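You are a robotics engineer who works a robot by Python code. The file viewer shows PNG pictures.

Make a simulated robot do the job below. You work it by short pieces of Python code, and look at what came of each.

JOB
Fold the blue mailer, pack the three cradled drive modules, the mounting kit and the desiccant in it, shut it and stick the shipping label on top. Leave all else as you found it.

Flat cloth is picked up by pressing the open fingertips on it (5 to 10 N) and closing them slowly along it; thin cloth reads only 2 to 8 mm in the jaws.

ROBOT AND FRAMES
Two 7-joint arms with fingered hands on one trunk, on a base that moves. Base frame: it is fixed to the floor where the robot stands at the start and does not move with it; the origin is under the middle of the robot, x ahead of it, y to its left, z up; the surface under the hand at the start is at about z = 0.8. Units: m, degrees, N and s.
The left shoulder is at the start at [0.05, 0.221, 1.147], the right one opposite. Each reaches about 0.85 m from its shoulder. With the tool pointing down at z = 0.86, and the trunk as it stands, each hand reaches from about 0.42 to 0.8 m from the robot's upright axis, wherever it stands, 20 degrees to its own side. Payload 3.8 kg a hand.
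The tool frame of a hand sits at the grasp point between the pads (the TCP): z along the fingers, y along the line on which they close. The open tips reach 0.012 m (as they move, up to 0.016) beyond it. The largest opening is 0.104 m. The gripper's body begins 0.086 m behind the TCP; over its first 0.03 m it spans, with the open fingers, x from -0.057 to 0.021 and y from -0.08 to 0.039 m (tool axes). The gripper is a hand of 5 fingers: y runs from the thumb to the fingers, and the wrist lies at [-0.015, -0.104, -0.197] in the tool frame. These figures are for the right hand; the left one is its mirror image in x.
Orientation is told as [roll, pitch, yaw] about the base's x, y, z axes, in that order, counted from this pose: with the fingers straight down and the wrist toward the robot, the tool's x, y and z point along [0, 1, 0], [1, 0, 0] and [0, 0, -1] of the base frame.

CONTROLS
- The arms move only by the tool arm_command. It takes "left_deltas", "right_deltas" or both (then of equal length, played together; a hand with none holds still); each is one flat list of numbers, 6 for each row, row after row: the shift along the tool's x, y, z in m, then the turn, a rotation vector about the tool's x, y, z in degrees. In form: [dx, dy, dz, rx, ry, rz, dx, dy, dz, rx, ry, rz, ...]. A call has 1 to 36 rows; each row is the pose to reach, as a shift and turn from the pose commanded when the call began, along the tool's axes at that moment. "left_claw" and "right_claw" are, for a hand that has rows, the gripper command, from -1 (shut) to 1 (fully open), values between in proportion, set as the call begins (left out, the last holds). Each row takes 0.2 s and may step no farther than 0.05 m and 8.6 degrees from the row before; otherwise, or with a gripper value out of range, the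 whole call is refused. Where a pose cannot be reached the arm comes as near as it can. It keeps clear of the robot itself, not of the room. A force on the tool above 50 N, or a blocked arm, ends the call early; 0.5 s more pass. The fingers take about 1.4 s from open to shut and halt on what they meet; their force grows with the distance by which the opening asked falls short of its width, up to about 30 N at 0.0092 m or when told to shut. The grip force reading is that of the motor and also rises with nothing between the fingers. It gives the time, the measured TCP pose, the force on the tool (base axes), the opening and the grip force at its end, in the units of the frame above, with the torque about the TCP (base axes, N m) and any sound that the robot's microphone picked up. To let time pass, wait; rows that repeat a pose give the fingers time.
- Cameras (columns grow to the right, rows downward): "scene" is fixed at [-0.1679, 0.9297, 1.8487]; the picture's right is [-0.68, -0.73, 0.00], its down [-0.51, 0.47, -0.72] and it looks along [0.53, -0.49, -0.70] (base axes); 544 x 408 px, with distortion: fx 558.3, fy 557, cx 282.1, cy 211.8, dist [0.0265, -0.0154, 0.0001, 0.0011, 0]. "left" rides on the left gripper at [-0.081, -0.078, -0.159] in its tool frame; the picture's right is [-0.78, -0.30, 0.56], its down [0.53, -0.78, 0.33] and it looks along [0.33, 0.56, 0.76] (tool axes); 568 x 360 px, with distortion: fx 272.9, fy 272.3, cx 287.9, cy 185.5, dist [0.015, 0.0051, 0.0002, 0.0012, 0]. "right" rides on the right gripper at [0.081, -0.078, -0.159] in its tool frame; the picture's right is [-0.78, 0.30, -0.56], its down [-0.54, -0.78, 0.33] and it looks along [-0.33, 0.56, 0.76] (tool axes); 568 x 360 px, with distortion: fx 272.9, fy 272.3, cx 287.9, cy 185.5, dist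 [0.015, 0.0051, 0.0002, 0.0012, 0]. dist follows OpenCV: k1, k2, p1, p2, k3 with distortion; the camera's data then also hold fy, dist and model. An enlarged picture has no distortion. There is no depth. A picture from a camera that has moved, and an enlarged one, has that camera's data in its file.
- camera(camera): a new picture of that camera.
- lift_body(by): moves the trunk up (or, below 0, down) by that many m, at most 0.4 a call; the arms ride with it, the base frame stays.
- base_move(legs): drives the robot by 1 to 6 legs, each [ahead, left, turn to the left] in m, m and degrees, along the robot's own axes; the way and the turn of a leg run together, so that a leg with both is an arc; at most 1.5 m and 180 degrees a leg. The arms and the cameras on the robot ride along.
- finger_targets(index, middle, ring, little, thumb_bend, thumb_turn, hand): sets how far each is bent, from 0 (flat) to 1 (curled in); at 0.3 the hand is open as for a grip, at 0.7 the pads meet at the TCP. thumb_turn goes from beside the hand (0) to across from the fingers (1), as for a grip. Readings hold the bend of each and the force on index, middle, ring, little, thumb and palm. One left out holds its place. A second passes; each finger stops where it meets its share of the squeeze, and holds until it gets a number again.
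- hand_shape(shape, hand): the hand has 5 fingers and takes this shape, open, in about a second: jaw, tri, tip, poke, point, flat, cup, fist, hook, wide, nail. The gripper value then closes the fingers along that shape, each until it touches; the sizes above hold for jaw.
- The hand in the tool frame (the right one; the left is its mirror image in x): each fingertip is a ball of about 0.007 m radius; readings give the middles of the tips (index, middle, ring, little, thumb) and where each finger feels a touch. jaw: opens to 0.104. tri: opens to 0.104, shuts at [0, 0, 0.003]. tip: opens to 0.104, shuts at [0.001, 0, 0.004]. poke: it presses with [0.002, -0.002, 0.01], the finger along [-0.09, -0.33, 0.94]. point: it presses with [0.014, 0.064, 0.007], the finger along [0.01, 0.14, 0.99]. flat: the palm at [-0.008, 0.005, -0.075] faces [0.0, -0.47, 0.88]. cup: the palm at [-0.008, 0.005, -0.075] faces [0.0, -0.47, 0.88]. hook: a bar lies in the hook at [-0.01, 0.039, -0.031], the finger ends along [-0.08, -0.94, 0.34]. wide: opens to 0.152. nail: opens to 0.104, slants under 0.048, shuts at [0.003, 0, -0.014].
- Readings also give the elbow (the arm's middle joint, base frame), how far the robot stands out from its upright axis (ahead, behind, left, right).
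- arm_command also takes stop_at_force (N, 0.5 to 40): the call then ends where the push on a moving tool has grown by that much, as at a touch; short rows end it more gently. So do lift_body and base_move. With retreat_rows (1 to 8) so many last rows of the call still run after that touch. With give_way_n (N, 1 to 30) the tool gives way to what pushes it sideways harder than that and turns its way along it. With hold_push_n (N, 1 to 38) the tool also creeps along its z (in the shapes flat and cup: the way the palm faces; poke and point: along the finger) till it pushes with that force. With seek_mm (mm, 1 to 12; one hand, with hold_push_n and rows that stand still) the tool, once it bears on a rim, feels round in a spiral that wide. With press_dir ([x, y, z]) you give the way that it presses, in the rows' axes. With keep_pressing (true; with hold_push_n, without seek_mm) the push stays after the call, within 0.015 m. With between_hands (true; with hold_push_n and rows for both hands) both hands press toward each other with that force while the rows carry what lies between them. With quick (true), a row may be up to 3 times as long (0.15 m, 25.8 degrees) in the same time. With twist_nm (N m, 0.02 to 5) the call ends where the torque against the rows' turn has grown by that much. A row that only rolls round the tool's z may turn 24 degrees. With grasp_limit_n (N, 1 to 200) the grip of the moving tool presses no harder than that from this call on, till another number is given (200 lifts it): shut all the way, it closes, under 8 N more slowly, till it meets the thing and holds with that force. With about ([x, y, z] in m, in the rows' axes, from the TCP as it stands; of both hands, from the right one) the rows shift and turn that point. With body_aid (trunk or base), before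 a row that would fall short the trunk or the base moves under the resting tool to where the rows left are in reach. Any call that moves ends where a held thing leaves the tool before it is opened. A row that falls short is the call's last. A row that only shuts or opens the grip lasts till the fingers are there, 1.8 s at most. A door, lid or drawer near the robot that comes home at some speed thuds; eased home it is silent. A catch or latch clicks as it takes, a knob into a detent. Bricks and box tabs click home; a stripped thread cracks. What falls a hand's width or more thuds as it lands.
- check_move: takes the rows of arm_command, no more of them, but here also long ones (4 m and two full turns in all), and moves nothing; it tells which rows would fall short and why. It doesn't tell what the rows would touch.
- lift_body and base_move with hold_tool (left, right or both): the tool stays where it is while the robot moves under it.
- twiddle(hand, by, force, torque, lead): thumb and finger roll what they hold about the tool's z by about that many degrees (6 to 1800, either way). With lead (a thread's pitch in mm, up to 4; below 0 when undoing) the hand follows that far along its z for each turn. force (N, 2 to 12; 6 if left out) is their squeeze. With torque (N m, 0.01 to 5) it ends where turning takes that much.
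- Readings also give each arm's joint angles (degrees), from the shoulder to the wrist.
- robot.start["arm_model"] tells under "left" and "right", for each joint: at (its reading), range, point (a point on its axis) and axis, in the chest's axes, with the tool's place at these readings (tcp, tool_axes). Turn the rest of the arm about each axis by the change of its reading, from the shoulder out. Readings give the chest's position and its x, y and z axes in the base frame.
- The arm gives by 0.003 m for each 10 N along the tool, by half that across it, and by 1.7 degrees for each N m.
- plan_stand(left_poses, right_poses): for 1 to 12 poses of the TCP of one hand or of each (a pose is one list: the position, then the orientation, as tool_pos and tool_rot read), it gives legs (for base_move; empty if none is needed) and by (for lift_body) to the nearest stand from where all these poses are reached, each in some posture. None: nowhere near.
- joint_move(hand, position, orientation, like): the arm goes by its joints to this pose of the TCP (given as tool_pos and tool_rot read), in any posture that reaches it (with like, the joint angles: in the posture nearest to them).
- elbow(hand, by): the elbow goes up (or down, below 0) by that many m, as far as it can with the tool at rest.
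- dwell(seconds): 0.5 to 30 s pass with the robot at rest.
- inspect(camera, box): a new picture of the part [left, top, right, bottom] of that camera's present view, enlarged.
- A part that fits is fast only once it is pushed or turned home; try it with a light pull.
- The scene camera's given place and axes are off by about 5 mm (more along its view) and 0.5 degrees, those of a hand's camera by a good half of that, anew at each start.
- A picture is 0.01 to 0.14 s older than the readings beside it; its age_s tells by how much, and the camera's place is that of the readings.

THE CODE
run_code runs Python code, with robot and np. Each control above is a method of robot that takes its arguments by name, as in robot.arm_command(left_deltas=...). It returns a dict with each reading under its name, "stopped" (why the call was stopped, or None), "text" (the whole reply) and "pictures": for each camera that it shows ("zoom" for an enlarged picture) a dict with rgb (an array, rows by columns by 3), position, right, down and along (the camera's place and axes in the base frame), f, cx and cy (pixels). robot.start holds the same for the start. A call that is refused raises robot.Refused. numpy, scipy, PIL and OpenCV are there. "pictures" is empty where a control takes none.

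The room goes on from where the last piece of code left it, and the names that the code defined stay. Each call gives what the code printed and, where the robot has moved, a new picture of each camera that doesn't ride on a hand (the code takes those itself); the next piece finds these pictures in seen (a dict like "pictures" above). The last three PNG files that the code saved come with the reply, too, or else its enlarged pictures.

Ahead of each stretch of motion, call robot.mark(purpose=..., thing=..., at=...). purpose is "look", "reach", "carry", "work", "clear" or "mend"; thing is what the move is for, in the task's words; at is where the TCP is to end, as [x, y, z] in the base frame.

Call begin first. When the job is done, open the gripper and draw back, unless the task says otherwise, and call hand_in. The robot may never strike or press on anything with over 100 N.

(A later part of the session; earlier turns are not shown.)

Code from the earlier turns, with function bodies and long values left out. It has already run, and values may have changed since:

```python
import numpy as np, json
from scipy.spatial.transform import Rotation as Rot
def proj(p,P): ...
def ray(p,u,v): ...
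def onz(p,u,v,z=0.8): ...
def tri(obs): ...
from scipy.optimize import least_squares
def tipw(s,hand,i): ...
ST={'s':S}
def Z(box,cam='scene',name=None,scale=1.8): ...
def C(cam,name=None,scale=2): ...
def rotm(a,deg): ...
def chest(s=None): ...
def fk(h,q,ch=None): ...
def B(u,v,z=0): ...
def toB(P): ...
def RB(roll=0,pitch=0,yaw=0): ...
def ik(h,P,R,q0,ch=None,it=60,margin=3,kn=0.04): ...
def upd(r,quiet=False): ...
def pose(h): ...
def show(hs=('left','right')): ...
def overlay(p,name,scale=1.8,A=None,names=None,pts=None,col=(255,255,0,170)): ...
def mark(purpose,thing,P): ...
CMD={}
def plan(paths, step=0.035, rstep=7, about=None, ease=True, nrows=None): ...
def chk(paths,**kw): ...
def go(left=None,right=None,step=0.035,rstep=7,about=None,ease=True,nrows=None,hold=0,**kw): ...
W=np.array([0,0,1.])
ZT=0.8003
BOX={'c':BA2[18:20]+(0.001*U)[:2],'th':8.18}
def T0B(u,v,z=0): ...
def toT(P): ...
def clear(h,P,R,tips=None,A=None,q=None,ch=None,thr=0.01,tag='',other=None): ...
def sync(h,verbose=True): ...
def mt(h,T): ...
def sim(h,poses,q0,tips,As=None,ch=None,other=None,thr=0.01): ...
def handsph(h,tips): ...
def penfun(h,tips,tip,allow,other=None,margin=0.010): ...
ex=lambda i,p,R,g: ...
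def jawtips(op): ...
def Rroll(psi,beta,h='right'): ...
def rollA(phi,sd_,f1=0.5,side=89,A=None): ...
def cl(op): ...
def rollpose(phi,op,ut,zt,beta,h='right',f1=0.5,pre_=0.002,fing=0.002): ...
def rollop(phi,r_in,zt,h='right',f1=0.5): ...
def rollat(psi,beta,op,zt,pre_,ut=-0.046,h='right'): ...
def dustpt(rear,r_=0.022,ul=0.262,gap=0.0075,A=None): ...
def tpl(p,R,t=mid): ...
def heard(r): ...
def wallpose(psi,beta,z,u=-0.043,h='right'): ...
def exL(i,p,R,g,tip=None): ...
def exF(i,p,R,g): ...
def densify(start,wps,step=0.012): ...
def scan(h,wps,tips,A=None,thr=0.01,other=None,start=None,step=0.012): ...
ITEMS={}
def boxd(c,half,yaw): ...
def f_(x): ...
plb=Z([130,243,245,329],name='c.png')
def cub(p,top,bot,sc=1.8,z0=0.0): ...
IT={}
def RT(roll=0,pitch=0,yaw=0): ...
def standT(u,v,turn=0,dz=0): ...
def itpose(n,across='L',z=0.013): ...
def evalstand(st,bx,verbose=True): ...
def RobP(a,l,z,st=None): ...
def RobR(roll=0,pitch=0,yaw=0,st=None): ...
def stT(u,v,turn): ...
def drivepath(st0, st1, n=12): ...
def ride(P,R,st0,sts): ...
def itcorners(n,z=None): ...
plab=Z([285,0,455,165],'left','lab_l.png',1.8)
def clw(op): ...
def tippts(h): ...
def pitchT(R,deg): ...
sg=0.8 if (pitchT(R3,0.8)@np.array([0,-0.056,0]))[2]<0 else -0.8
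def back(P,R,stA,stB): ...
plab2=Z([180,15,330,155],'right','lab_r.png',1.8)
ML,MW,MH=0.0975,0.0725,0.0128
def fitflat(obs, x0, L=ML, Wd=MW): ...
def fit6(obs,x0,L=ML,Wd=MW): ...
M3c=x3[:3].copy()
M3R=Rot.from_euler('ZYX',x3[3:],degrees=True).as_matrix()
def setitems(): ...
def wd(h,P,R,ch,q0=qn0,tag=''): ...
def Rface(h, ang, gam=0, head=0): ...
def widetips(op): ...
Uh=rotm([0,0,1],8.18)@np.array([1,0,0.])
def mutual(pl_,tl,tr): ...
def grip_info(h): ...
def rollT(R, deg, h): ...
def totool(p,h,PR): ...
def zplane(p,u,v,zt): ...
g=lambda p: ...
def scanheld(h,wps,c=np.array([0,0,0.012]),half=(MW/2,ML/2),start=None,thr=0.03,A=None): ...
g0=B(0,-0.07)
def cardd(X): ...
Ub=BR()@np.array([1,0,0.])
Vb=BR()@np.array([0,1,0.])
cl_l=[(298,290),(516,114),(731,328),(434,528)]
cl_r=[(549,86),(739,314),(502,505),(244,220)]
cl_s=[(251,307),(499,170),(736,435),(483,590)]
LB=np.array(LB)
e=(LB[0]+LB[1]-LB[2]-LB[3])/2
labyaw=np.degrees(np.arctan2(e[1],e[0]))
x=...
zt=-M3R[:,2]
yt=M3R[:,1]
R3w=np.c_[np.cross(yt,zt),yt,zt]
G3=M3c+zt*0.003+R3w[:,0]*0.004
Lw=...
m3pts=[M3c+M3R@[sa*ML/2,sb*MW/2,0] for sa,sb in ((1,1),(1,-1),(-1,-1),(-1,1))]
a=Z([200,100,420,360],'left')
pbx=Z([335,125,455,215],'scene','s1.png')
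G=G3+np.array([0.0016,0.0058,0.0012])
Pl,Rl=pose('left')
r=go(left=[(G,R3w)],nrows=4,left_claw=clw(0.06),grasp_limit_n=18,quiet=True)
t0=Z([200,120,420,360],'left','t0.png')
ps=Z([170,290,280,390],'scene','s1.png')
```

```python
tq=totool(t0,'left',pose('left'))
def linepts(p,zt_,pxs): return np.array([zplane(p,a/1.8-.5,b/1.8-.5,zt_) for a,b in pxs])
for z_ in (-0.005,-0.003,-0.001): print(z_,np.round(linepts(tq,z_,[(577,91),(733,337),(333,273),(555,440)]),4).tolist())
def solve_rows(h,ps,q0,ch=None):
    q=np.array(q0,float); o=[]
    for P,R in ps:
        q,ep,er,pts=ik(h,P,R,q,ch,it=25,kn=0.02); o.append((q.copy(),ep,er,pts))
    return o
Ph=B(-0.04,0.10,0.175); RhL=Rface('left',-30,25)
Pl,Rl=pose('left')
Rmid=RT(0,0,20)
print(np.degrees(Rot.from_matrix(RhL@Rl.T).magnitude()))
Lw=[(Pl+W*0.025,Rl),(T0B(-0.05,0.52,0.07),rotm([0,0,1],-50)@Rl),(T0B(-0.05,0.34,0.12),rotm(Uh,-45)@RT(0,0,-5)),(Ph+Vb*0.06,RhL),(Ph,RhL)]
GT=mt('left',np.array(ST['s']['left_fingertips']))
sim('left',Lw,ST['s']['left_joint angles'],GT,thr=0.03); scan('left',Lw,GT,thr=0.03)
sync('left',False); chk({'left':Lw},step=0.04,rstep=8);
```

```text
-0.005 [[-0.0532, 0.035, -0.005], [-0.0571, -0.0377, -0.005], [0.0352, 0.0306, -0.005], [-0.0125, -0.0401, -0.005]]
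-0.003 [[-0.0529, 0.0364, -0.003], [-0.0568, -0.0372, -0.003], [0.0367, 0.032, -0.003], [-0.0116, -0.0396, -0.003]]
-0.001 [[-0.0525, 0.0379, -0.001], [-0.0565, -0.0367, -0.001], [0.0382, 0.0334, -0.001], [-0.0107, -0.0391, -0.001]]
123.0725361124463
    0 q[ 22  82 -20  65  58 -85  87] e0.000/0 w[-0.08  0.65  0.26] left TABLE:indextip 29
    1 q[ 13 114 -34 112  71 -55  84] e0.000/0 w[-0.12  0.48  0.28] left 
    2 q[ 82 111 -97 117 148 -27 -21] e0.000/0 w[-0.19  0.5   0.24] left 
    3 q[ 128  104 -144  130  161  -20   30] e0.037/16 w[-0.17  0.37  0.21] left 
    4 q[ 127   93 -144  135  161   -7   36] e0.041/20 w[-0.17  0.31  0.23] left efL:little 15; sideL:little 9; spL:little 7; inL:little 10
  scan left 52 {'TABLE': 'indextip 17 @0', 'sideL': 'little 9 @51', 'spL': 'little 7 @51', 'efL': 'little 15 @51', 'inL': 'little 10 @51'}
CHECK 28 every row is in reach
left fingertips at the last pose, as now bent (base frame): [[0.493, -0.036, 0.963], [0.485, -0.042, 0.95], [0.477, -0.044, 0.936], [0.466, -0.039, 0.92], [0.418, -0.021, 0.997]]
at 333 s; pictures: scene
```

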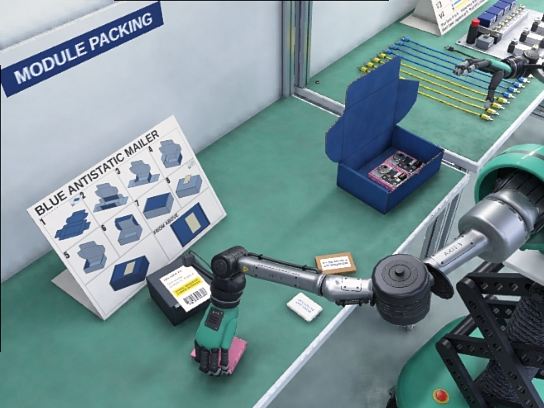

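```python
Ph=B(-0.04,0.11,0.195)
ch=chest()
qa=solve_rows('left',[(Pl+W*0.06,Rl)],ST['s']['left_joint angles'])[-1][0]
qb=wd('left',Ph,RhL,ch,[0,12,4,122,85,-60,65])
c_,r_,n_=handsph('left',mt('left',GT))
for t in np.linspace(0,1,9):
    q=qa+(qb-qa)*t; P,R,pts,_=fk('left',q,ch); clear('left',P,R,mt('left',GT),None,q,ch,0.04,f'{t:.2f} T{np.round(toT(P),3)} el{np.round(toT(pts[3]),2)}')
# right hand on the module
cM=np.array([-0.004,-0.001,-0.004]); RM=rotm([0,0,1],-3)
def rightgrasp(PL,RL,depth=0.0075):
    Q=RL@RM; y=-Q[:,0]; z=-Q[:,2]; R=np.c_[np.cross(y,z),y,z]
    Rrel=RT(0,0,0).T@rollT(pitchT(RT(0,0,0),sg),4,'right')
    return PL+RL@cM+Q[:,2]*depth, R@Rrel, R
PR,RR,RM0=rightgrasp(Ph,RhL)
Rw=[(PR-RR[:,2]*0.07,RR),(PR,RR)]
sim('right',Rw,ST['s']['right_joint angles'],widetips(0.12)); scan('right',Rw,widetips(0.12),thr=0.03)
mutual({'left':[(Ph,RhL)]*2,'right':[(PR,RR),(PR-RR[:,2]*0.01,RR)]},GT,widetips(0.097))
mutual({'left':[(Ph,RhL)],'right':[(PR,RR)]},widetips(0.1),widetips(0.097))
RpR=rollT(pitchT(RB(0,0,0),sg),4,'right')
Rw2=[(B(-0.025,0.085,0.15),Rot.from_rotvec(Rot.from_matrix(RpR@RR.T).as_rotvec()*0.65).as_matrix()@RR),(B(-0.006,0.076,0.112),RpR),(B(-0.003,0.076,0.03),RpR)]
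sim('right',Rw+Rw2,ST['s']['right_joint angles'],widetips(0.097)); scan('right',Rw2,widetips(0.097),thr=0.03,start=(PR,RR)); scanheld('right',Rw2,c=np.array([0,0,0.0075]),start=(PR,RR))
```

```text
 left [ -4  11  10 120  96 -59  58] 0.0 0.0 wd 0.362 elbowT [-0.45  0.32  0.07]
    0.00 T[-0.042  0.703  0.083] el[-0.34  0.54  0.33] left 
    0.12 T[-0.009  0.589  0.012] el[-0.33  0.53  0.28] left TABLE:indexdist -8
    0.25 T[ 0.004  0.469 -0.03 ] el[-0.34  0.52  0.24] left TABLE:index -10
    0.38 T[ 0.003  0.354 -0.041] el[-0.34  0.49  0.19] left TABLE:palm -14
    0.50 T[-0.006  0.253 -0.025] el[-0.36  0.47  0.16] left TABLE:palm -15
    0.62 T[-0.019  0.173  0.015] el[-0.37  0.44  0.12] left TABLE:palm -14
    0.75 T[-0.031  0.119  0.07 ] el[-0.4  0.4  0.1] left base:ringtip 16; front:thumbtip 36; efL:middletip 3; erL:indextip 1; sideL:indextip -2; spL:thumbtip 17; inL:indextip 5; TABLE:little -1
    0.88 T[-0.043  0.092  0.132] el[-0.42  0.36  0.08] left efL:littledist -6; erL:ring 7; sideL:ring -8; spL:middle -6; inL:ring -8
    1.00 T[-0.053  0.091  0.195] el[-0.45  0.32  0.07] left efL:little 37; sideL:little 30; spL:little 29; inL:little 32
    0 q[ 29  28 -29 109 115 -40 -36] e0.000/0 w[-0.07 -0.18  0.21] right 
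    1 q[ 30  21 -37 105 110 -34 -38] e0.000/0 w[-0.07 -0.11  0.19] right 
  scan right 21 {}
['littletip-thumbtip 31', 'littletip-thumbtip 34']
['indextip-littletip 39']
    0 q[ 29  28 -29 109 115 -40 -36] e0.000/0 w[-0.07 -0.18  0.21] right 
    1 q[ 30  21 -37 105 110 -34 -38] e0.000/0 w[-0.07 -0.11  0.19] right 
    2 q[ 42  19 -48 121  22 -72  51] e0.000/0 w[-0.14 -0.04  0.29] right 
    3 q[  54    6  -57  105   14 -100   60] e0.000/0 w[-0.11  0.05  0.31] right 
    4 q[ 49  10 -63 100  10 -89  64] e0.000/0 w[-0.11  0.05  0.22] right 
  scan right 19 {'lid': 'middle 16 @16', 'front': 'thumbtip 16 @14', 'rear': 'middle 14 @18', 'inL': 'index 27 @18', 'm1': 'ringtip 8 @18', 'spL': 'index 28 @18', 'base': 'middletip 15 @18', 'TABLE': 'middletip 18 @18'}
  held {'efL': '10 @16', 'erL': '10 @16', 'sideL': '13 @19', 'spL': '8 @15', 'inL': '6 @21', 'front': '30 @14', 'm1': '2 @21'}
at 333 s; pictures: none, as the robot has not moved
```

```python
Pm=T0B(-0.05,0.44,0.075); Rm=rotm(Uh,-10)@RT(0,0,20)
Lw=[(Pl+W*0.025,Rl),(T0B(-0.05,0.57,0.065),Rot.from_rotvec(Rot.from_matrix(Rm@Rl.T).as_rotvec()*0.5).as_matrix()@Rl),(Pm,Rm)]
qlow=wd('left',Pm,Rm,ch,[10,25,10,110,40,-90,20])
Lw2=[(T0B(-0.05,0.27,0.15),rotm(Uh,-62)@RT(0,0,-5)),(Ph,RhL)]
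sim('left',Lw2,qlow,GT,thr=0.03); scan('left',Lw+Lw2,GT,thr=0.03)
sync('left',False)
r=go(left=Lw,step=0.04,rstep=8,quiet=True); print(heard(r)); grip_info('left'); print(r['left_joint angles'],toT(np.array(r['left_elbow'])))
t1=Z([200,120,420,360],'left','t1.png')
```

```text
left [ -8  30  39 125  38 -89  21] 0.0 0.0 wd 0.342 elbowT [-0.44  0.43  0.11]
    0 q[  0  13  40 121  81 -85  15] e0.000/0 w[-0.18  0.46  0.22] left 
    1 q[ -1  -5  18 120  85 -74  59] e0.000/0 w[-0.14  0.31  0.15] left spL:little 29
  scan left 53 {'TABLE': 'indextip 17 @0', 'spL': 'little 29 @51'}
[]
left clock 336.0 T [-0.0511  0.441   0.0771] F [-0.1, 0.7, -0.7] op 0.0671 gf 18.6 ff [9.0, 5.3, 3.6, 0.0, 18.0, 0.0] 
   tips [[-0.0057, 0.0412, 0.0042], [0.0111, 0.0411, 0.004], [0.0278, 0.0412, -0.0001], [0.0431, 0.0379, -0.0128], [0.0018, -0.0422, 0.003]] 
   touch [[-0.0062, 0.037, 0.0041], [0.0111, 0.0369, 0.0044], [0.0278, 0.0359, -0.0002], None, [0.001, -0.0373, 0.0021]]
[23.3, 122.9, -49.2, 125.2, 60.9, -22.6, 80.2] [-0.398   0.5176  0.4878]
at 336 s; pictures: scene, t1.png
```

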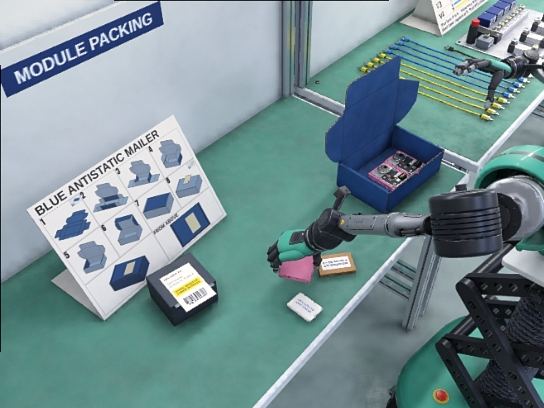

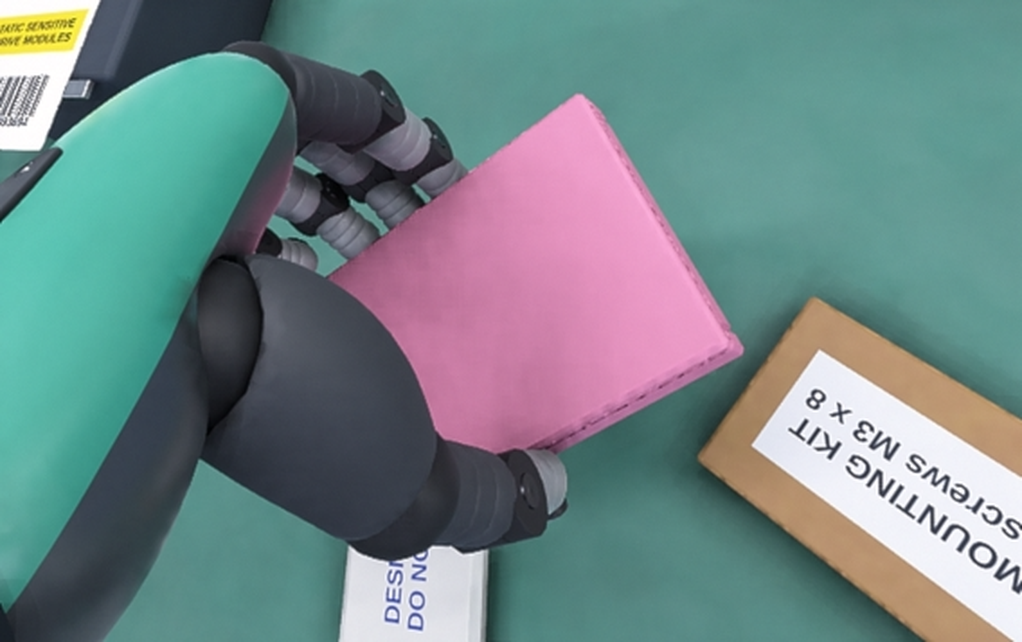

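```python
r=upd(robot.elbow(hand='left',by=-0.36),True); print(heard(r),r['left_joint angles'],toT(np.array(r['left_elbow']))); grip_info('left')
CMD.pop('left',None); sync('left',False); sync('right',False)
if r['left_joint angles'][5]<-60 and r['left_opening']>0.06:
    Rw=[(PR-RR[:,2]*0.06,RR)]
    r=go(left=Lw2,right=Rw,step=0.04,rstep=8,quiet=True); print(heard(r)); grip_info('left'); show()
    t1=Z([200,120,420,360],'left','t1.png'); t2=Z([130,90,390,360],'right','t2.png'); ps=Z([300,90,440,210],'scene','s1.png')
```

```text
[] [150.4, 129.9, -136.5, 125.1, 51.5, -73.5, 37.8] [-0.4668  0.5083  0.1995]
left clock 339.3 T [-0.0515  0.4413  0.0768] F [-0.1, 0.4, -1.0] op 0.0672 gf 18.4 ff [9.2, 5.0, 3.3, 0.1, 17.4, 0.1] 
   tips [[-0.0057, 0.0412, 0.0042], [0.0111, 0.0411, 0.004], [0.0281, 0.04, 0.0003], [0.0431, 0.0379, -0.0128], [-0.0005, -0.0412, 0.0025]] 
   touch [[-0.0058, 0.0369, 0.0042], [0.0103, 0.0359, 0.0038], [0.0278, 0.0353, -0.0003], None, [0.0002, -0.0363, 0.0031]]
[]
left clock 346.2 T [-0.0524  0.0906  0.1927] F [-1.0, -0.6, -1.2] op 0.0667 gf 17.6 ff [9.1, 5.4, 3.6, 0.0, 17.5, 0.0] 
   tips [[-0.007, 0.0411, 0.0045], [0.0111, 0.0411, 0.004], [0.0281, 0.04, 0.0003], [0.0431, 0.0379, -0.0128], [0.0008, -0.0418, 0.0032]] 
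   touch [[-0.007, 0.0369, 0.0038], [0.0116, 0.0356, 0.0045], [0.0283, 0.0365, 0.0001], None, [0.0015, -0.0369, 0.0026]]
left tcpB [-0.0392  0.1101  0.1927] rpyB [-118.2   27.1  -13.6] F [-1.  -0.6 -1.2] open 0.0667 ff [9.1, 5.4, 3.6, 0.0, 17.5, 0.0] q [-54. 117.  18. 121.  77.  49. 126.]
    idx [-0.0001  0.0999  0.1814] mid [-0.0092  0.0938  0.167 ] thumb [-0.0758  0.1156  0.2125]
right tcpB [-0.0374  0.0533  0.2233] rpyB [ 54.4 -50.3  32.3] F [ 0.3 -0.9 -0.5] open 0.1242 ff [0.0, 0.0, 0.0, 0.0, 0.0, 0.1] q [ 30.  28. -30. 110. 114. -39. -35.]
    idx [-0.0052  0.0751  0.2808] mid [0.01   0.0733 0.2719] thumb [-0.0744  0.026   0.1707]
at 346 s; pictures: scene, t1.png, t2.png, s1.png
```

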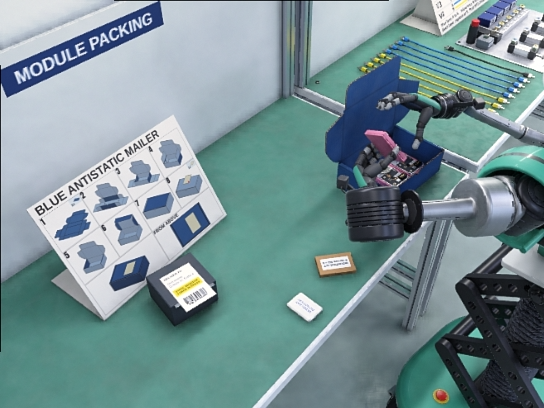

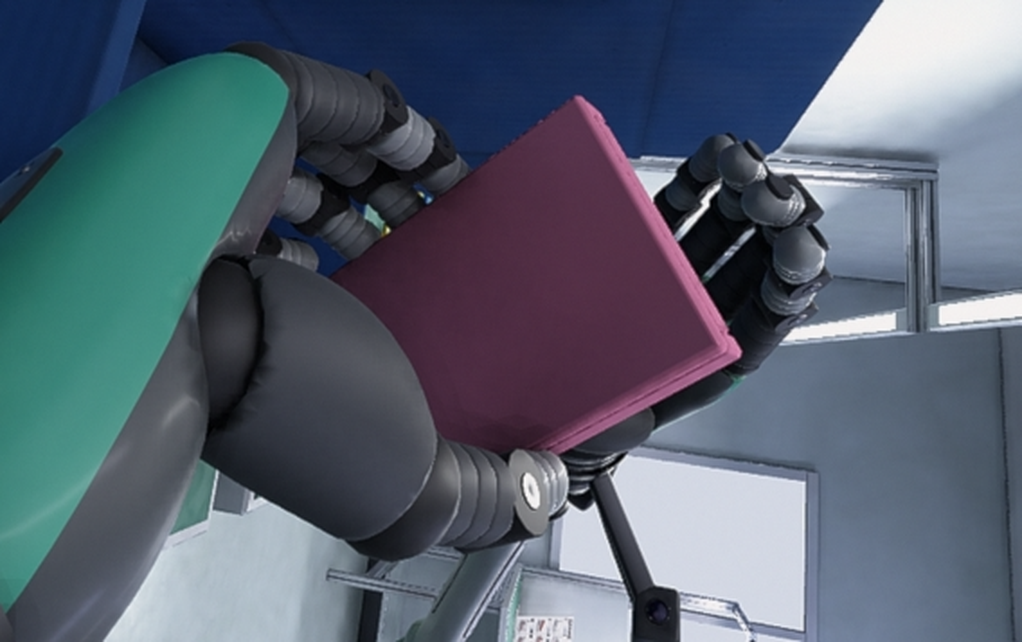

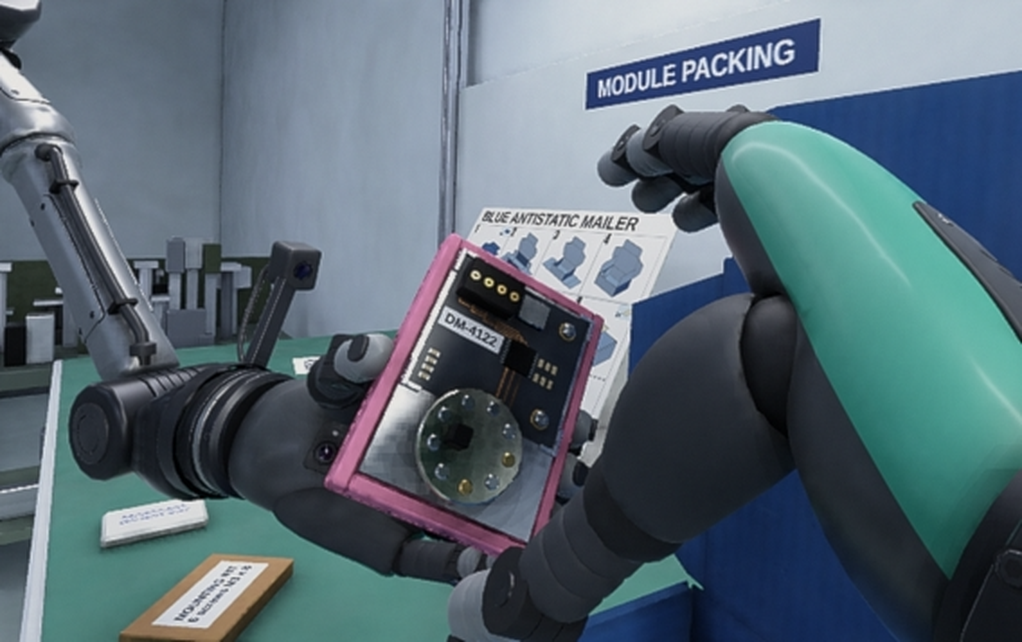

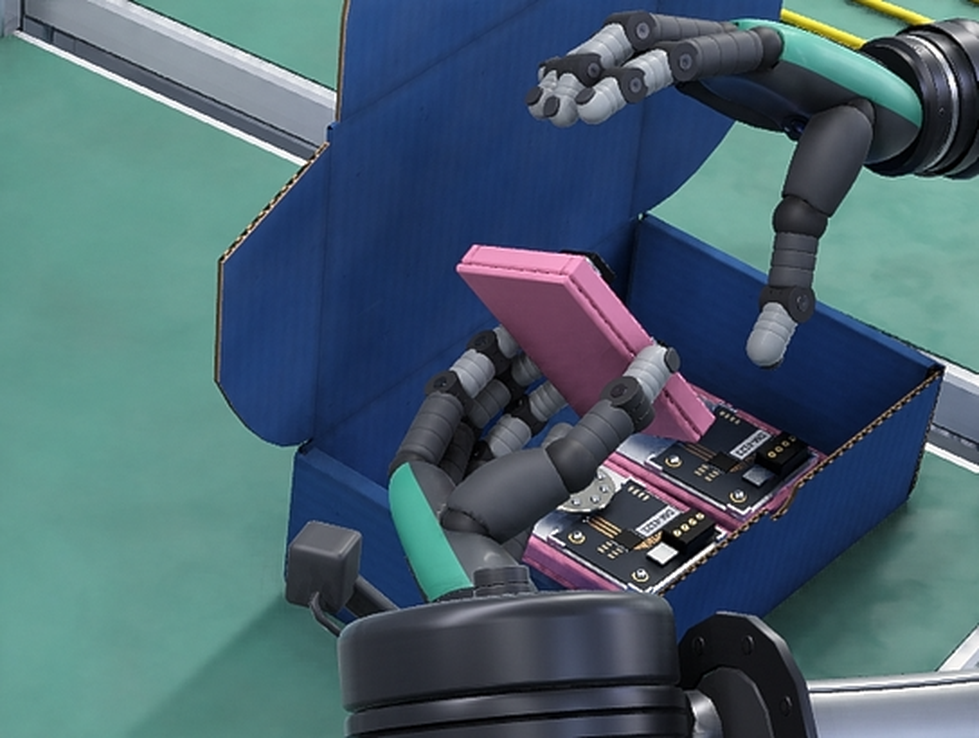

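```python
PL,RL=pose('left'); PRn,RRn=pose('right')
Q=RL@RM; Rm0=np.c_[-Q[:,0],np.cross(Q[:,2],-Q[:,0]),Q[:,2]]  # module frame: x toward terminal end, z up from the bottom face
c0=PL+RL@cM
def fitM(obs):
    def f(x):
        R=Rot.from_rotvec(np.radians(x[3:])).as_matrix(); o=[]
        for p,sc,lst in obs:
            for sa,sb,z,px,py in lst:
                X=c0+Rm0@(x[:3]/1000+R@[sa*ML/2,sb*MW/2,z]); d=(X-p['position'])@p['along']
                o+=list((proj(p,X)+0.5-np.array([px,py])/sc)*d/p['f']*1000)
        return np.r_[o,0.05*x]
    s=least_squares(f,np.zeros(6)); print(np.round(s.x,1),'res',np.round(s.fun[:-6],1)); return s.x
for p_ in (t1,t2,ps): print([(sa,sb,np.round((proj(p_,c0+Rm0@[sa*ML/2,sb*MW/2,z])+.5)*1.8).tolist()) for sa,sb in ((1,1),(1,-1),(-1,1),(-1,-1)) for z in (0,MH)])
```

```text
[(1, 1, [711.0, 338.0]), (1, 1, [728.0, 348.0]), (1, -1, [562.0, 95.0]), (1, -1, [583.0, 115.0]), (-1, 1, [365.0, 540.0]), (-1, 1, [398.0, 538.0]), (-1, -1, [301.0, 292.0]), (-1, -1, [330.0, 301.0])]
[(1, 1, [443.0, 237.0]), (1, 1, [454.0, 225.0]), (1, -1, [589.0, 324.0]), (1, -1, [605.0, 315.0]), (-1, 1, [315.0, 476.0]), (-1, 1, [323.0, 472.0]), (-1, -1, [508.0, 562.0]), (-1, -1, [524.0, 563.0])]
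[(1, 1, [552.0, 278.0]), (1, 1, [573.0, 254.0]), (1, -1, [448.0, 268.0]), (1, -1, [467.0, 245.0]), (-1, 1, [688.0, 447.0]), (-1, 1, [707.0, 424.0]), (-1, -1, [581.0, 431.0]), (-1, -1, [599.0, 408.0])]
at 346 s; pictures: none, as the robot has not moved
```

```python
oL=(t1,1.8,[(1,1,0,728,346),(1,1,MH,743,357),(1,-1,0,578,94),(1,-1,MH,600,111)])
oR=(t2,1.8,[(1,1,MH,456,232),(1,-1,MH,605,319),(-1,1,MH,333,487),(-1,1,0,323,485)])
oS=(ps,1.8,[(1,1,0,566,279),(1,1,MH,586,256),(1,-1,0,456,268),(1,-1,MH,472,244),(-1,1,0,698,443),(-1,1,MH,717,420)])
for o in ([oL],[oR],[oS],[oL,oR,oS],[oR,oS]): xm=fitM(o)
# where the right fingertips appear against their readings, in module axes (mm)
for p_,lst in ((ps,[(4,768,348),(0,597,107)]),(t2,[(0,620,168)]),(t1,[(0,800,256),(1,769,203),(2,742,165)])):
    for i,px,py in lst:
        X=tipw(ST['s'],'right',i); d=ray(p_,px/1.8-.5,py/1.8-.5); Y=p_['position']+d*((X-p_['position'])@d)/(d@d); print(i,np.round(Rm0.T@(Y-X)*1000,1),'ray',np.round(Rm0.T@d/np.linalg.norm(d),2))
```

```text
[2.9 1.6 0.5 0.5 0.9 1.8] res [-0.2  0.3  0.2 -0.3  0.2 -0.3 -0.2  0.3]
[ 0.2 -3.1 -4.8  2.3 -3.2  1.8] res [ 0.3  0.  -0.1 -0.2 -0.3 -0.3  0.1  0.4]
[-3.4 -1.4  4.1  1.2  1.4  2.4] res [ 0.2  0.3 -0.2 -0.3 -0.5 -0.1  0.5  0.1  0.2  0.2 -0.1 -0.2]
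[-0.8 -0.3  3.1  2.   0.8  2.5] res [-3.6  1.8 -3.5  0.9 -2.4  1.7 -3.   2.  -1.3 -3.1 -0.4 -3.3 -0.4 -1.5 -0.5  0.1 -0.6 -1.5 -0.9 -2.  -1.9 -1.2 -0.9 -0.9 -1.1 -0.6 -1.4 -0.9]
[-3.1 -1.4  4.   1.4  1.2  1.7] res [-0.6 -1.   0.6 -0.5 -0.8  0.3 -0.8  2.  -0.5 -0.4 -0.8 -0.9 -0.8  0.   0.2  0.3  0.1 -0.1 -0.1 -0.4]
4 [-1.9  1.8  1.2] ray [-0.5  -0.77  0.39]
0 [-2.2  1.5  0.6] ray [-0.42 -0.81  0.41]
0 [-2.  -3.  -0.7] ray [ 0.66 -0.27 -0.7 ]
0 [2.5 2.2 0.7] ray [-0.01 -0.3   0.95]
1 [3.6 1.8 0.7] ray [ 0.   -0.37  0.93]
2 [3.3 1.2 0.5] ray [ 0.   -0.42  0.91]
at 346 s; pictures: none, as the robot has not moved
```

```python
Rm1=Rm0@Rot.from_rotvec(np.radians([1.2,0.3,2.0])).as_matrix()
y=Rm1[:,0]; z=-Rm1[:,2]; Rrel=RT(0,0,0).T@rollT(pitchT(RT(0,0,0),sg),4,'right')
RR=np.c_[np.cross(y,z),y,z]@Rrel; PR=c0+Rm0@np.array([0,0.001,0.0078])
sync('right',False)
r=go(right=[(PR-RR[:,2]*0.02,RR),(PR,RR)],nrows=4,right_claw=clw(0.118),quiet=True); print(heard(r)); grip_info('right'); print(np.round(Rm0.T@(pose('right')[0]-PR)*1000,1))
sync('right',False)
r=go(right=[(PR,RR)],nrows=4,right_claw=clw(0.086),grasp_limit_n=18,quiet=True); print(heard(r)); grip_info('right'); grip_info('left')
t1=Z([200,120,420,360],'left','t1.png'); t2=Z([150,100,370,360],'right','t2.png'); ps=Z([320,110,420,190],'scene','s1.png')
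```

```text
[]
right clock 347.4 T [-0.053   0.0882  0.1979] F [0.0, 0.3, 0.3] op 0.1185 gf 0.0 ff [0.0, 0.0, 0.0, 0.1, 0.1, 0.0] 
   tips [[0.0066, 0.066, -0.0012], [-0.0104, 0.0658, -0.0007], [-0.0264, 0.067, -0.0024], [-0.043, 0.064, -0.0241], [0.0004, -0.0663, -0.0017]] 
   touch None
[-1.1  0.1  0.6]
[]
right clock 348.7 T [-0.0527  0.0893  0.198 ] F [1.4, 0.9, 1.6] op 0.0929 gf 18.0 ff [13.0, 6.0, 2.2, 0.1, 20.0, 0.0] 
   tips [[0.0061, 0.0538, 0.0044], [-0.0114, 0.0537, 0.0038], [-0.0279, 0.0529, -0.0003], [-0.0435, 0.0469, -0.0142], [0.0002, -0.0568, 0.0023]] 
   touch [[0.007, 0.0488, -0.0038], [-0.011, 0.0483, 0.0043], [-0.027, 0.0477, -0.0008], None, [0.001, -0.049, -0.0079]]
left clock 348.7 T [-0.0522  0.0909  0.1926] F [-0.7, 0.3, -1.6] op 0.0664 gf 17.9 ff [9.4, 5.3, 2.8, 0.0, 17.3, 0.0] 
   tips [[-0.007, 0.0411, 0.0045], [0.0111, 0.0411, 0.004], [0.0281, 0.04, 0.0003], [0.0431, 0.0379, -0.0128], [0.0006, -0.0424, 0.0024]] 
   touch [[-0.0071, 0.0366, 0.0041], [0.0106, 0.0366, 0.0037], [0.0278, 0.0361, 0.0005], None, [0.0003, -0.0374, 0.0035]]
at 349 s; pictures: scene, t1.png, t2.png, s1.png
```

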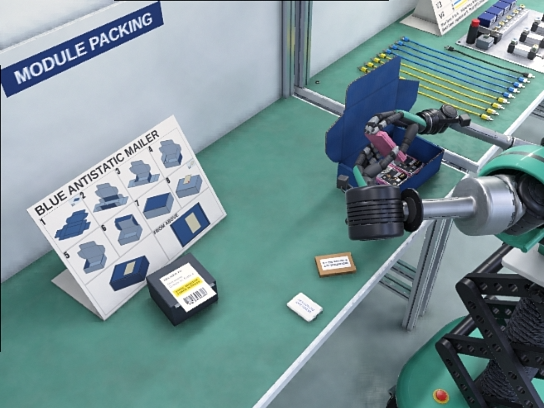

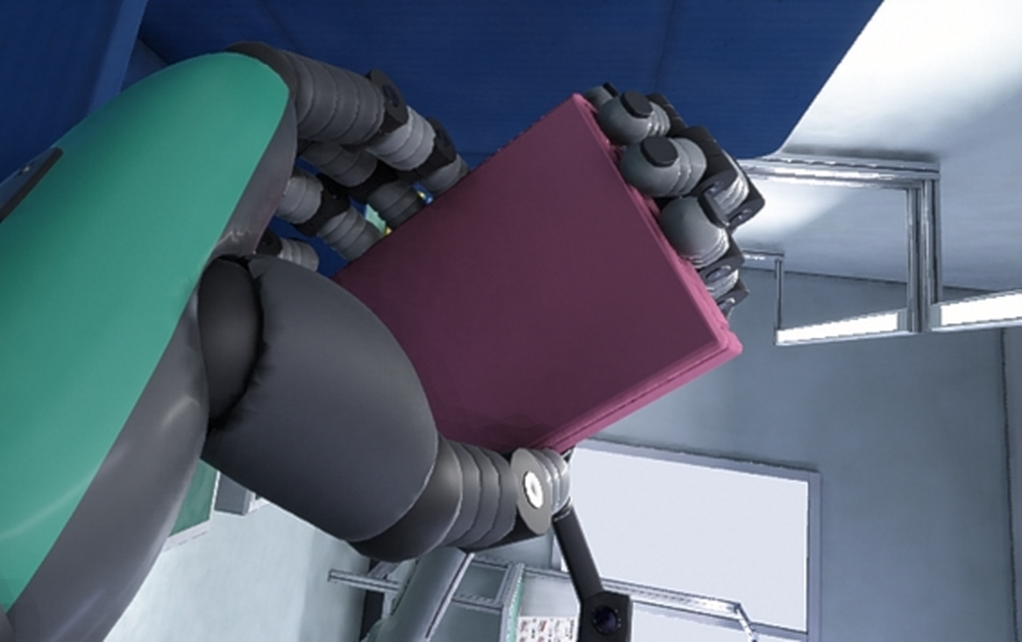

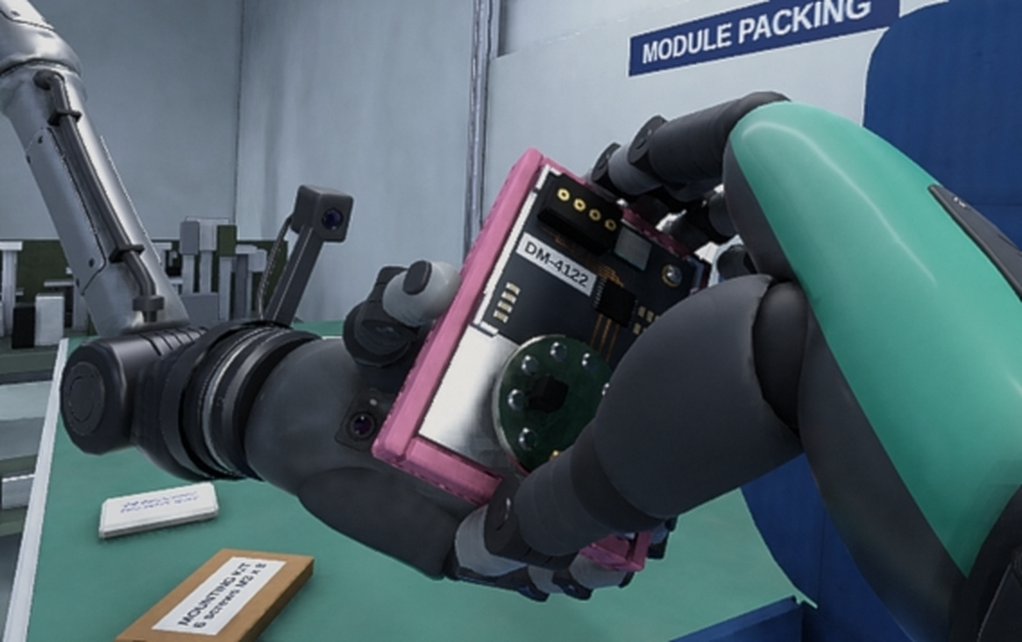

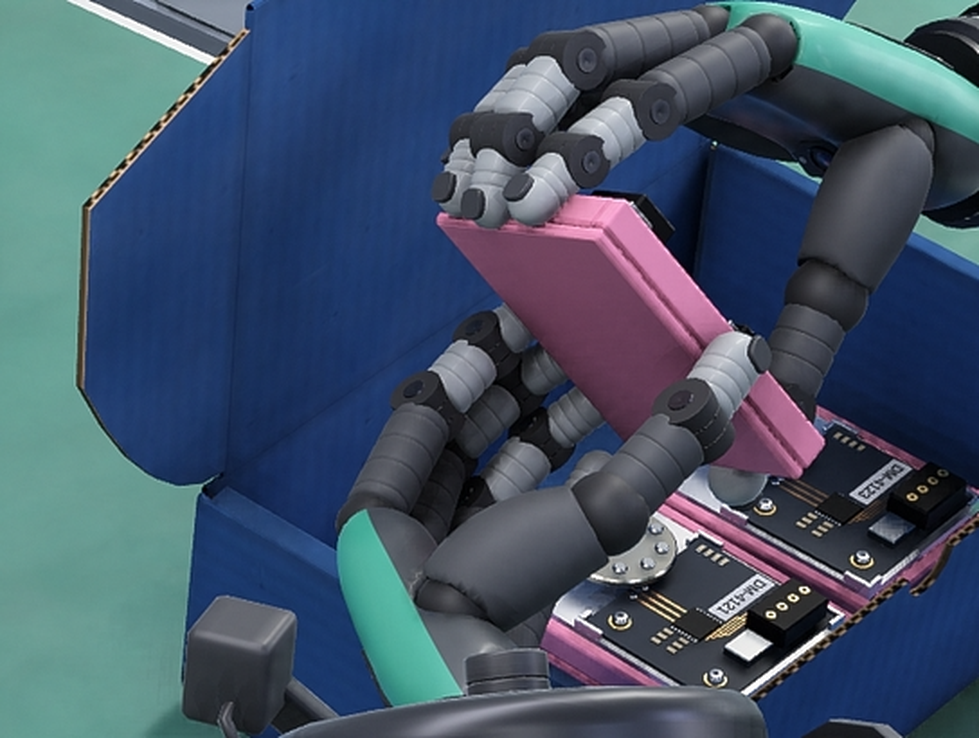

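```python
sync('left',False); sync('right',False)
PL,RL=pose('left'); PRn,RRn=pose('right')
RpR=rollT(pitchT(RB(0,0,0),sg),4,'right')
def part(Ra,Rb,f): return Rot.from_rotvec(Rot.from_matrix(Rb@Ra.T).as_rotvec()*f).as_matrix()@Ra
L1=[(PL-RL[:,2]*0.025,RL),(PL-RL[:,2]*0.03+Vb*0.03,RL)]
L2=[(PL+Vb*0.20+W*0.03,part(RL,RT(0,0,-30),0.25))]
Rw2=[(B(-0.025,0.085,0.15),part(RRn,RpR,0.65)),(B(-0.006,0.075,0.112),RpR),(B(-0.002,0.0765,0.033),RpR)]
scan('left',L1+L2,widetips(0.095),thr=0.03)
sim('left',L1+L2,ST['s']['left_joint angles'],widetips(0.095),thr=0.03)
p1=plan({'left':L1},0.03,8); 
CMD['left']=L1[-1]; p2=plan({'left':L2,'right':Rw2},0.04,8); CMD.pop('left'); sync('left',False)
mutual(p2,widetips(0.095),widetips(0.097))
chk({'left':L1+L2},step=0.04,rstep=8); chk({'right':Rw2},step=0.04,rstep=8);
```

```text
scan left 15 {'sideL': 'little 23 @1', 'spL': 'little 23 @1', 'inL': 'little 26 @1'}
    0 q[-54 117  15 118  73  53 130] e0.000/0 w[-0.14  0.33  0.14] left sideL:little 23; spL:little 23; inL:little 26
    1 q[-48 114   8 116  67  55 136] e0.000/0 w[-0.14  0.36  0.13] left 
    2 q[-12 125 -26 101  42  66 147] e0.000/0 w[-0.1   0.52  0.25] left 
['indextip-ringtip 56', 'indextip-middletip 53', 'indextip-middletip 56', 'indextip-indextip 61', 'middletip-indextip 70', 'middletip-indextip 83', 'middletip-indextip 99', 'middletip-indextip 118', 'middletip-indexdist 140', 'thumbtip-cam 144', 'thumbtip-cam 127', 'thumbtip-cam 119', 'thumbtip-cam 127', 'thumbtip-cam 135']
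CHECK 7 every row is in reach
left fingertips at the last pose, as now bent (base frame): [[0.491, 0.174, 1.016], [0.485, 0.176, 0.999], [0.48, 0.182, 0.984], [0.475, 0.195, 0.971], [0.411, 0.187, 1.037]]
CHECK 14 every row is in reach
right fingertips at the last pose, as now bent (base frame): [[0.549, -0.041, 0.831], [0.548, -0.058, 0.83], [0.549, -0.075, 0.832], [0.543, -0.092, 0.845], [0.438, -0.051, 0.831]]
at 349 s; pictures: scene
```

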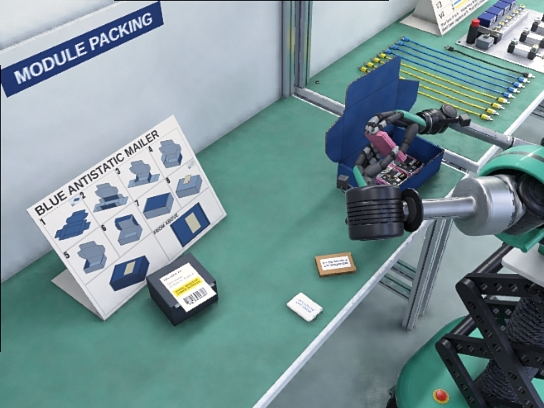

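```python
mark('carry','drive module',B(-0.002,0.074,0.015))
r=go(left=[(PL,RL)],nrows=2,left_claw=clw(0.095),quiet=True); print(heard(r),r['left_opening'],r['right_opening'])
sync('left',False)
r=go(left=L1,nrows=3,quiet=True); print(heard(r),r['right_opening'])
sync('left',False); sync('right',False)
r=go(left=L2,right=Rw2,step=0.04,rstep=8,quiet=True); print(heard(r)); grip_info('right'); show()
t2=Z([90,60,370,360],'right','t2.png'); ps=Z([335,125,455,215],'scene','s1.png'); pl=C('left','l0.png')
```

```text
[] 0.097 0.0932
[] 0.0925
[]
right clock 355.3 T [-0.0178  0.0532  0.0331] F [-0.3, 0.1, -0.9] op 0.0928 gf 17.9 ff [11.3, 5.9, 2.4, 0.0, 19.1, 0.0] 
   tips [[0.0052, 0.0531, 0.0024], [-0.0114, 0.0537, 0.0038], [-0.0278, 0.0531, 0.0007], [-0.0423, 0.0464, -0.014], [0.0002, -0.0568, 0.0023]] 
   touch [[0.0056, 0.0486, -0.0025], [-0.0111, 0.0476, 0.004], [-0.0267, 0.0478, -0.0003], None, [0.0009, -0.0493, -0.0079]]
left tcpB [-0.0373  0.313   0.2244] rpyB [-87.5  19.1  -9.7] F [-0.  -0.5 -0.2] open 0.097 ff [0.1, 0.1, 0.0, 0.0, 0.0, 0.1] q [-13. 125. -26. 101.  44.  67. 147.]
    idx [0.0137 0.2998 0.2127] mid [0.0092 0.3006 0.1967] thumb [-0.0902  0.3189  0.2425]
right tcpB [-0.0005  0.0768  0.0331] rpyB [ 4.  -0.8  0.1] F [-0.3  0.1 -0.9] open 0.0928 ff [11.3, 5.9, 2.4, 0.0, 19.1, 0.0] q [ 52.  10. -64. 101.  12. -90.  65.]
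    idx [0.0526 0.0823 0.0318] mid [0.0532 0.0658 0.0293] thumb [-0.0573  0.0771  0.03  ]
at 355 s; pictures: scene, t2.png, s1.png, l0.png
```

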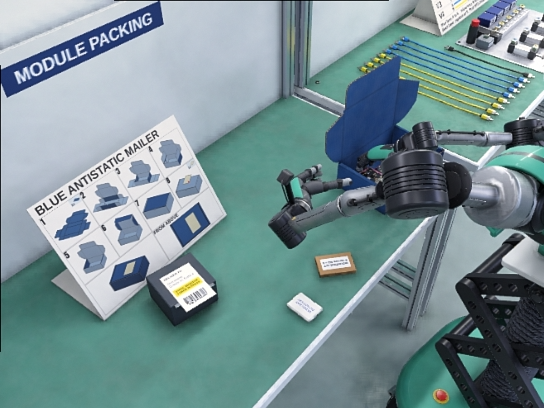

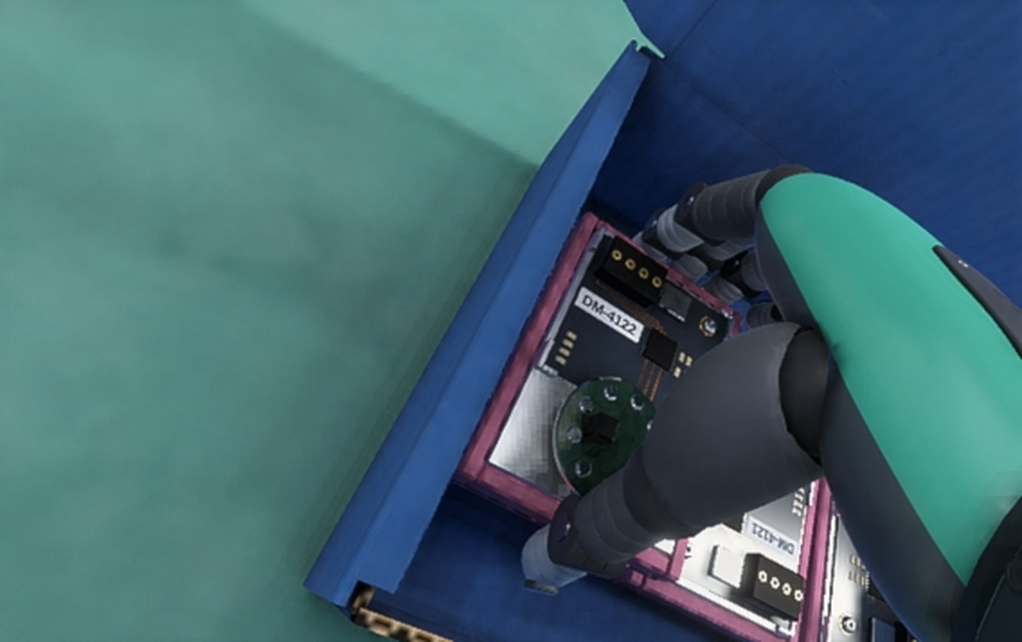

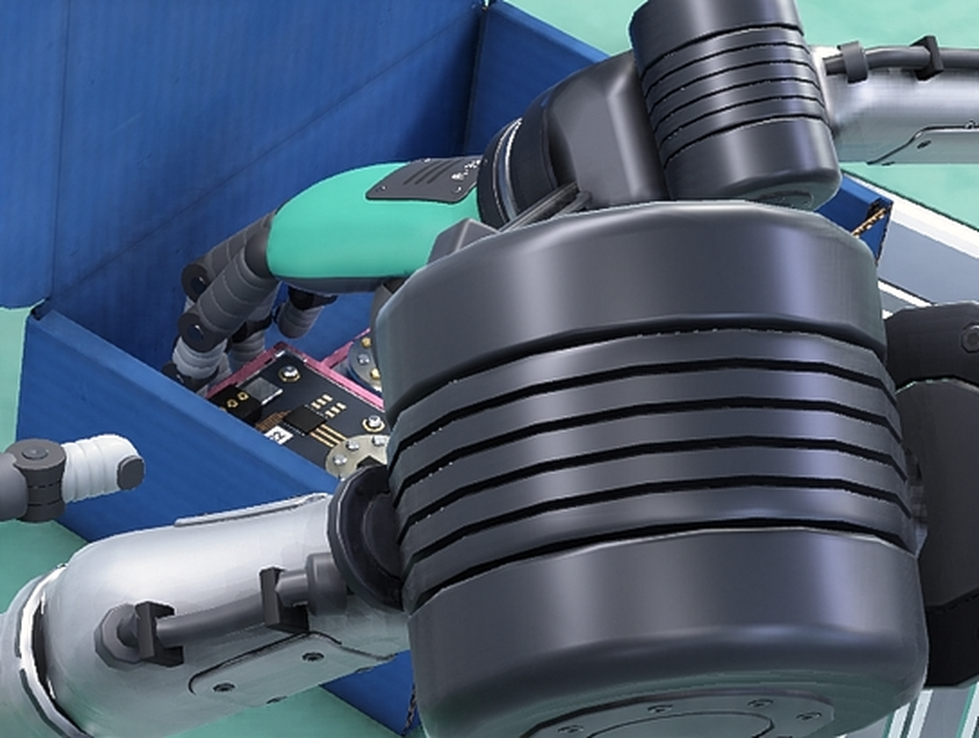

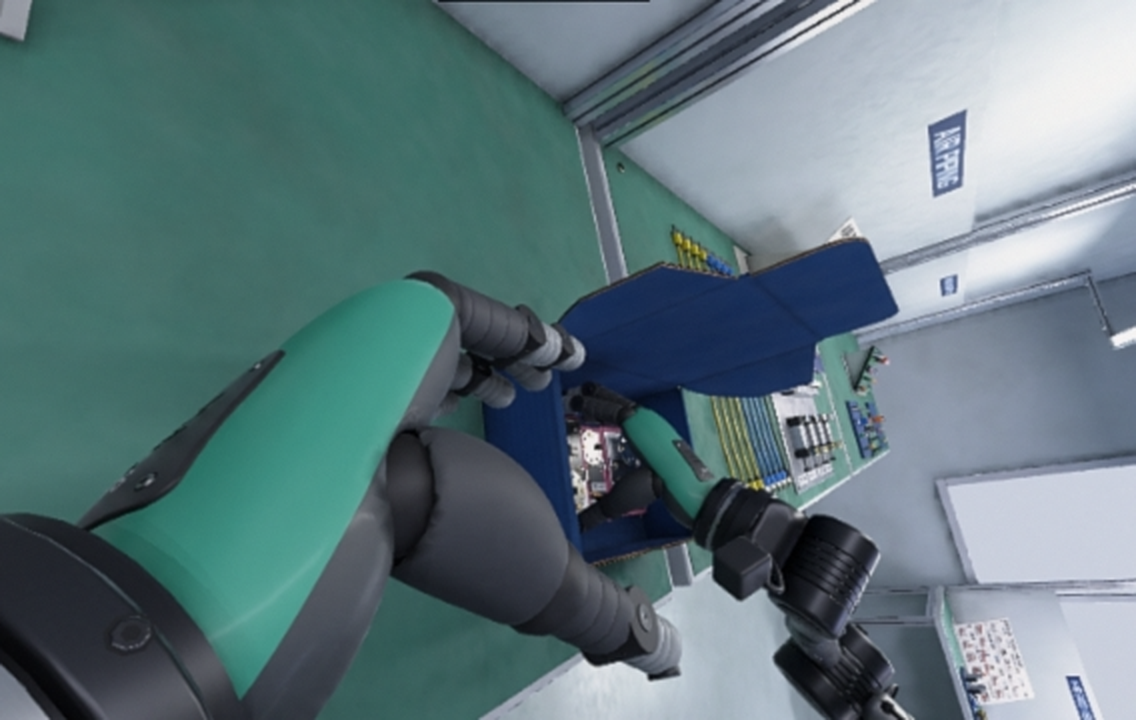

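```python
def onB(p,px,py,z): return toB(onz(p,px/1.8-.5,py/1.8-.5,ZT+z))
for px,py,z in ((587,211,0.036),(458,470,0.040),(675,573,0.040),(742,318,0.036)): print('held',onB(t2,px,py,z))
for px,py,z in ((630,571,0.0158),(790,638,0.0158),(822,500,0.0158),(812,600,0.0158)): print('mid',onB(t2,px,py,z))
for px,py in ((650,60),(398,590)): print('wall',onB(t2,px,py,0.081))
print('scene',onB(ps,280,340,0.036),onB(ps,378,398,0.038), 'mid far-left',onB(pbx,274,395,0.0158),onB(pbx,487,515,0.0158))
print(tri([(t2,742/1.8,318/1.8),(ps,280/1.8,340/1.8)]))
t3=Z([190,240,330,360],'right','t3.png')
```

```text
held [0.0474 0.1098 0.036 ]
held [-0.0494  0.112   0.04  ]
held [-0.0495  0.0421  0.04  ]
held [0.0449 0.0369 0.036 ]
mid [-0.0498  0.043   0.0158]
mid [-0.0479 -0.0258  0.0158]
mid [ 0.0043 -0.0333  0.0158]
mid [-0.0328 -0.034   0.0158]
wall [0.0767 0.1217 0.081 ]
wall [-0.0788  0.1206  0.081 ]
scene [0.0472 0.0329 0.036 ] [0.003  0.0354 0.038 ] mid far-left [0.0436 0.0372 0.0158] [-0.0465  0.0351  0.0158]
(array([ 0.5395, -0.0848,  0.8412]), [array([ 1.1, -1.1]), array([0.5, 1.6])])
at 355 s; pictures: t3.png
```

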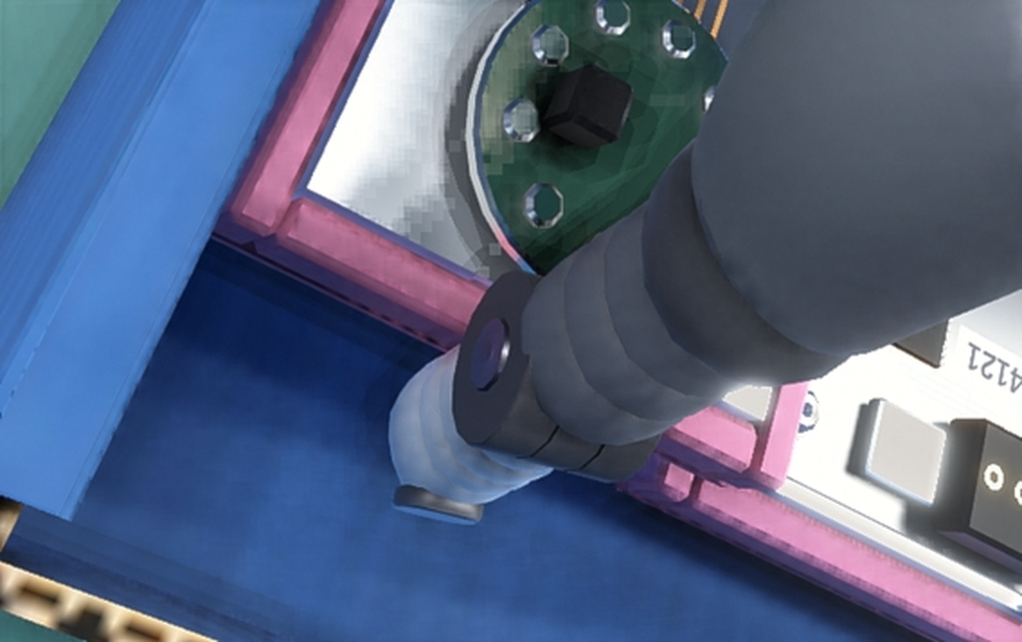

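```python
sync('right',False); Pr,Rr=pose('right'); Rq=rotm([0,0,1],1.3)@Rr
Pa=Pr+Vb*0.004-Ub*0.001; Pq=Pr+Vb*0.0012-Ub*0.001; Pq[2]=ZT+0.0148
r=go(right=[(Pa-W*0.004,Rq),(np.r_[Pa[:2],ZT+0.0165],Rq)],nrows=4,quiet=True); print(heard(r)); grip_info('right')
if r['right_contact_force'][2]<2:
    sync('right',False); r=go(right=[(Pq,Rq)],nrows=1,quiet=True); print(heard(r),r['right_contact_force'])
    sync('right',False); r=go(right=[(Pq,Rq)],nrows=2,right_claw=clw(0.11),quiet=True); print(heard(r)); grip_info('right')
t2=Z([90,60,370,360],'right','t2.png')
```

```text
[]
right clock 356.5 T [-0.0165  0.056   0.016 ] F [-1.0, 0.9, -0.1] op 0.0928 gf 17.9 ff [11.3, 6.0, 2.5, 0.1, 19.2, 0.1] 
   tips [[0.0052, 0.0531, 0.0024], [-0.0114, 0.0537, 0.0038], [-0.0278, 0.0531, 0.0007], [-0.0423, 0.0464, -0.014], [0.0002, -0.0568, 0.0023]] 
   touch [[0.0052, 0.0496, -0.0019], [-0.0107, 0.048, 0.0038], [-0.0261, 0.0475, -0.0005], None, [0.0011, -0.0492, -0.0061]]
[] [0.0, 0.7, -0.2]
[]
right clock 359.9 T [-0.0183  0.0531  0.0163] F [0.2, -0.4, -0.7] op 0.1134 gf 0.1 ff [0.0, 0.1, 0.0, 0.1, 0.1, 0.0] 
   tips [[0.0061, 0.0607, 0.0006], [-0.0112, 0.0622, 0.0016], [-0.0267, 0.0623, -0.0013], [-0.0427, 0.0594, -0.0212], [-0.0002, -0.0626, -0.0011]] 
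   touch None
at 360 s; pictures: scene, t2.png
```

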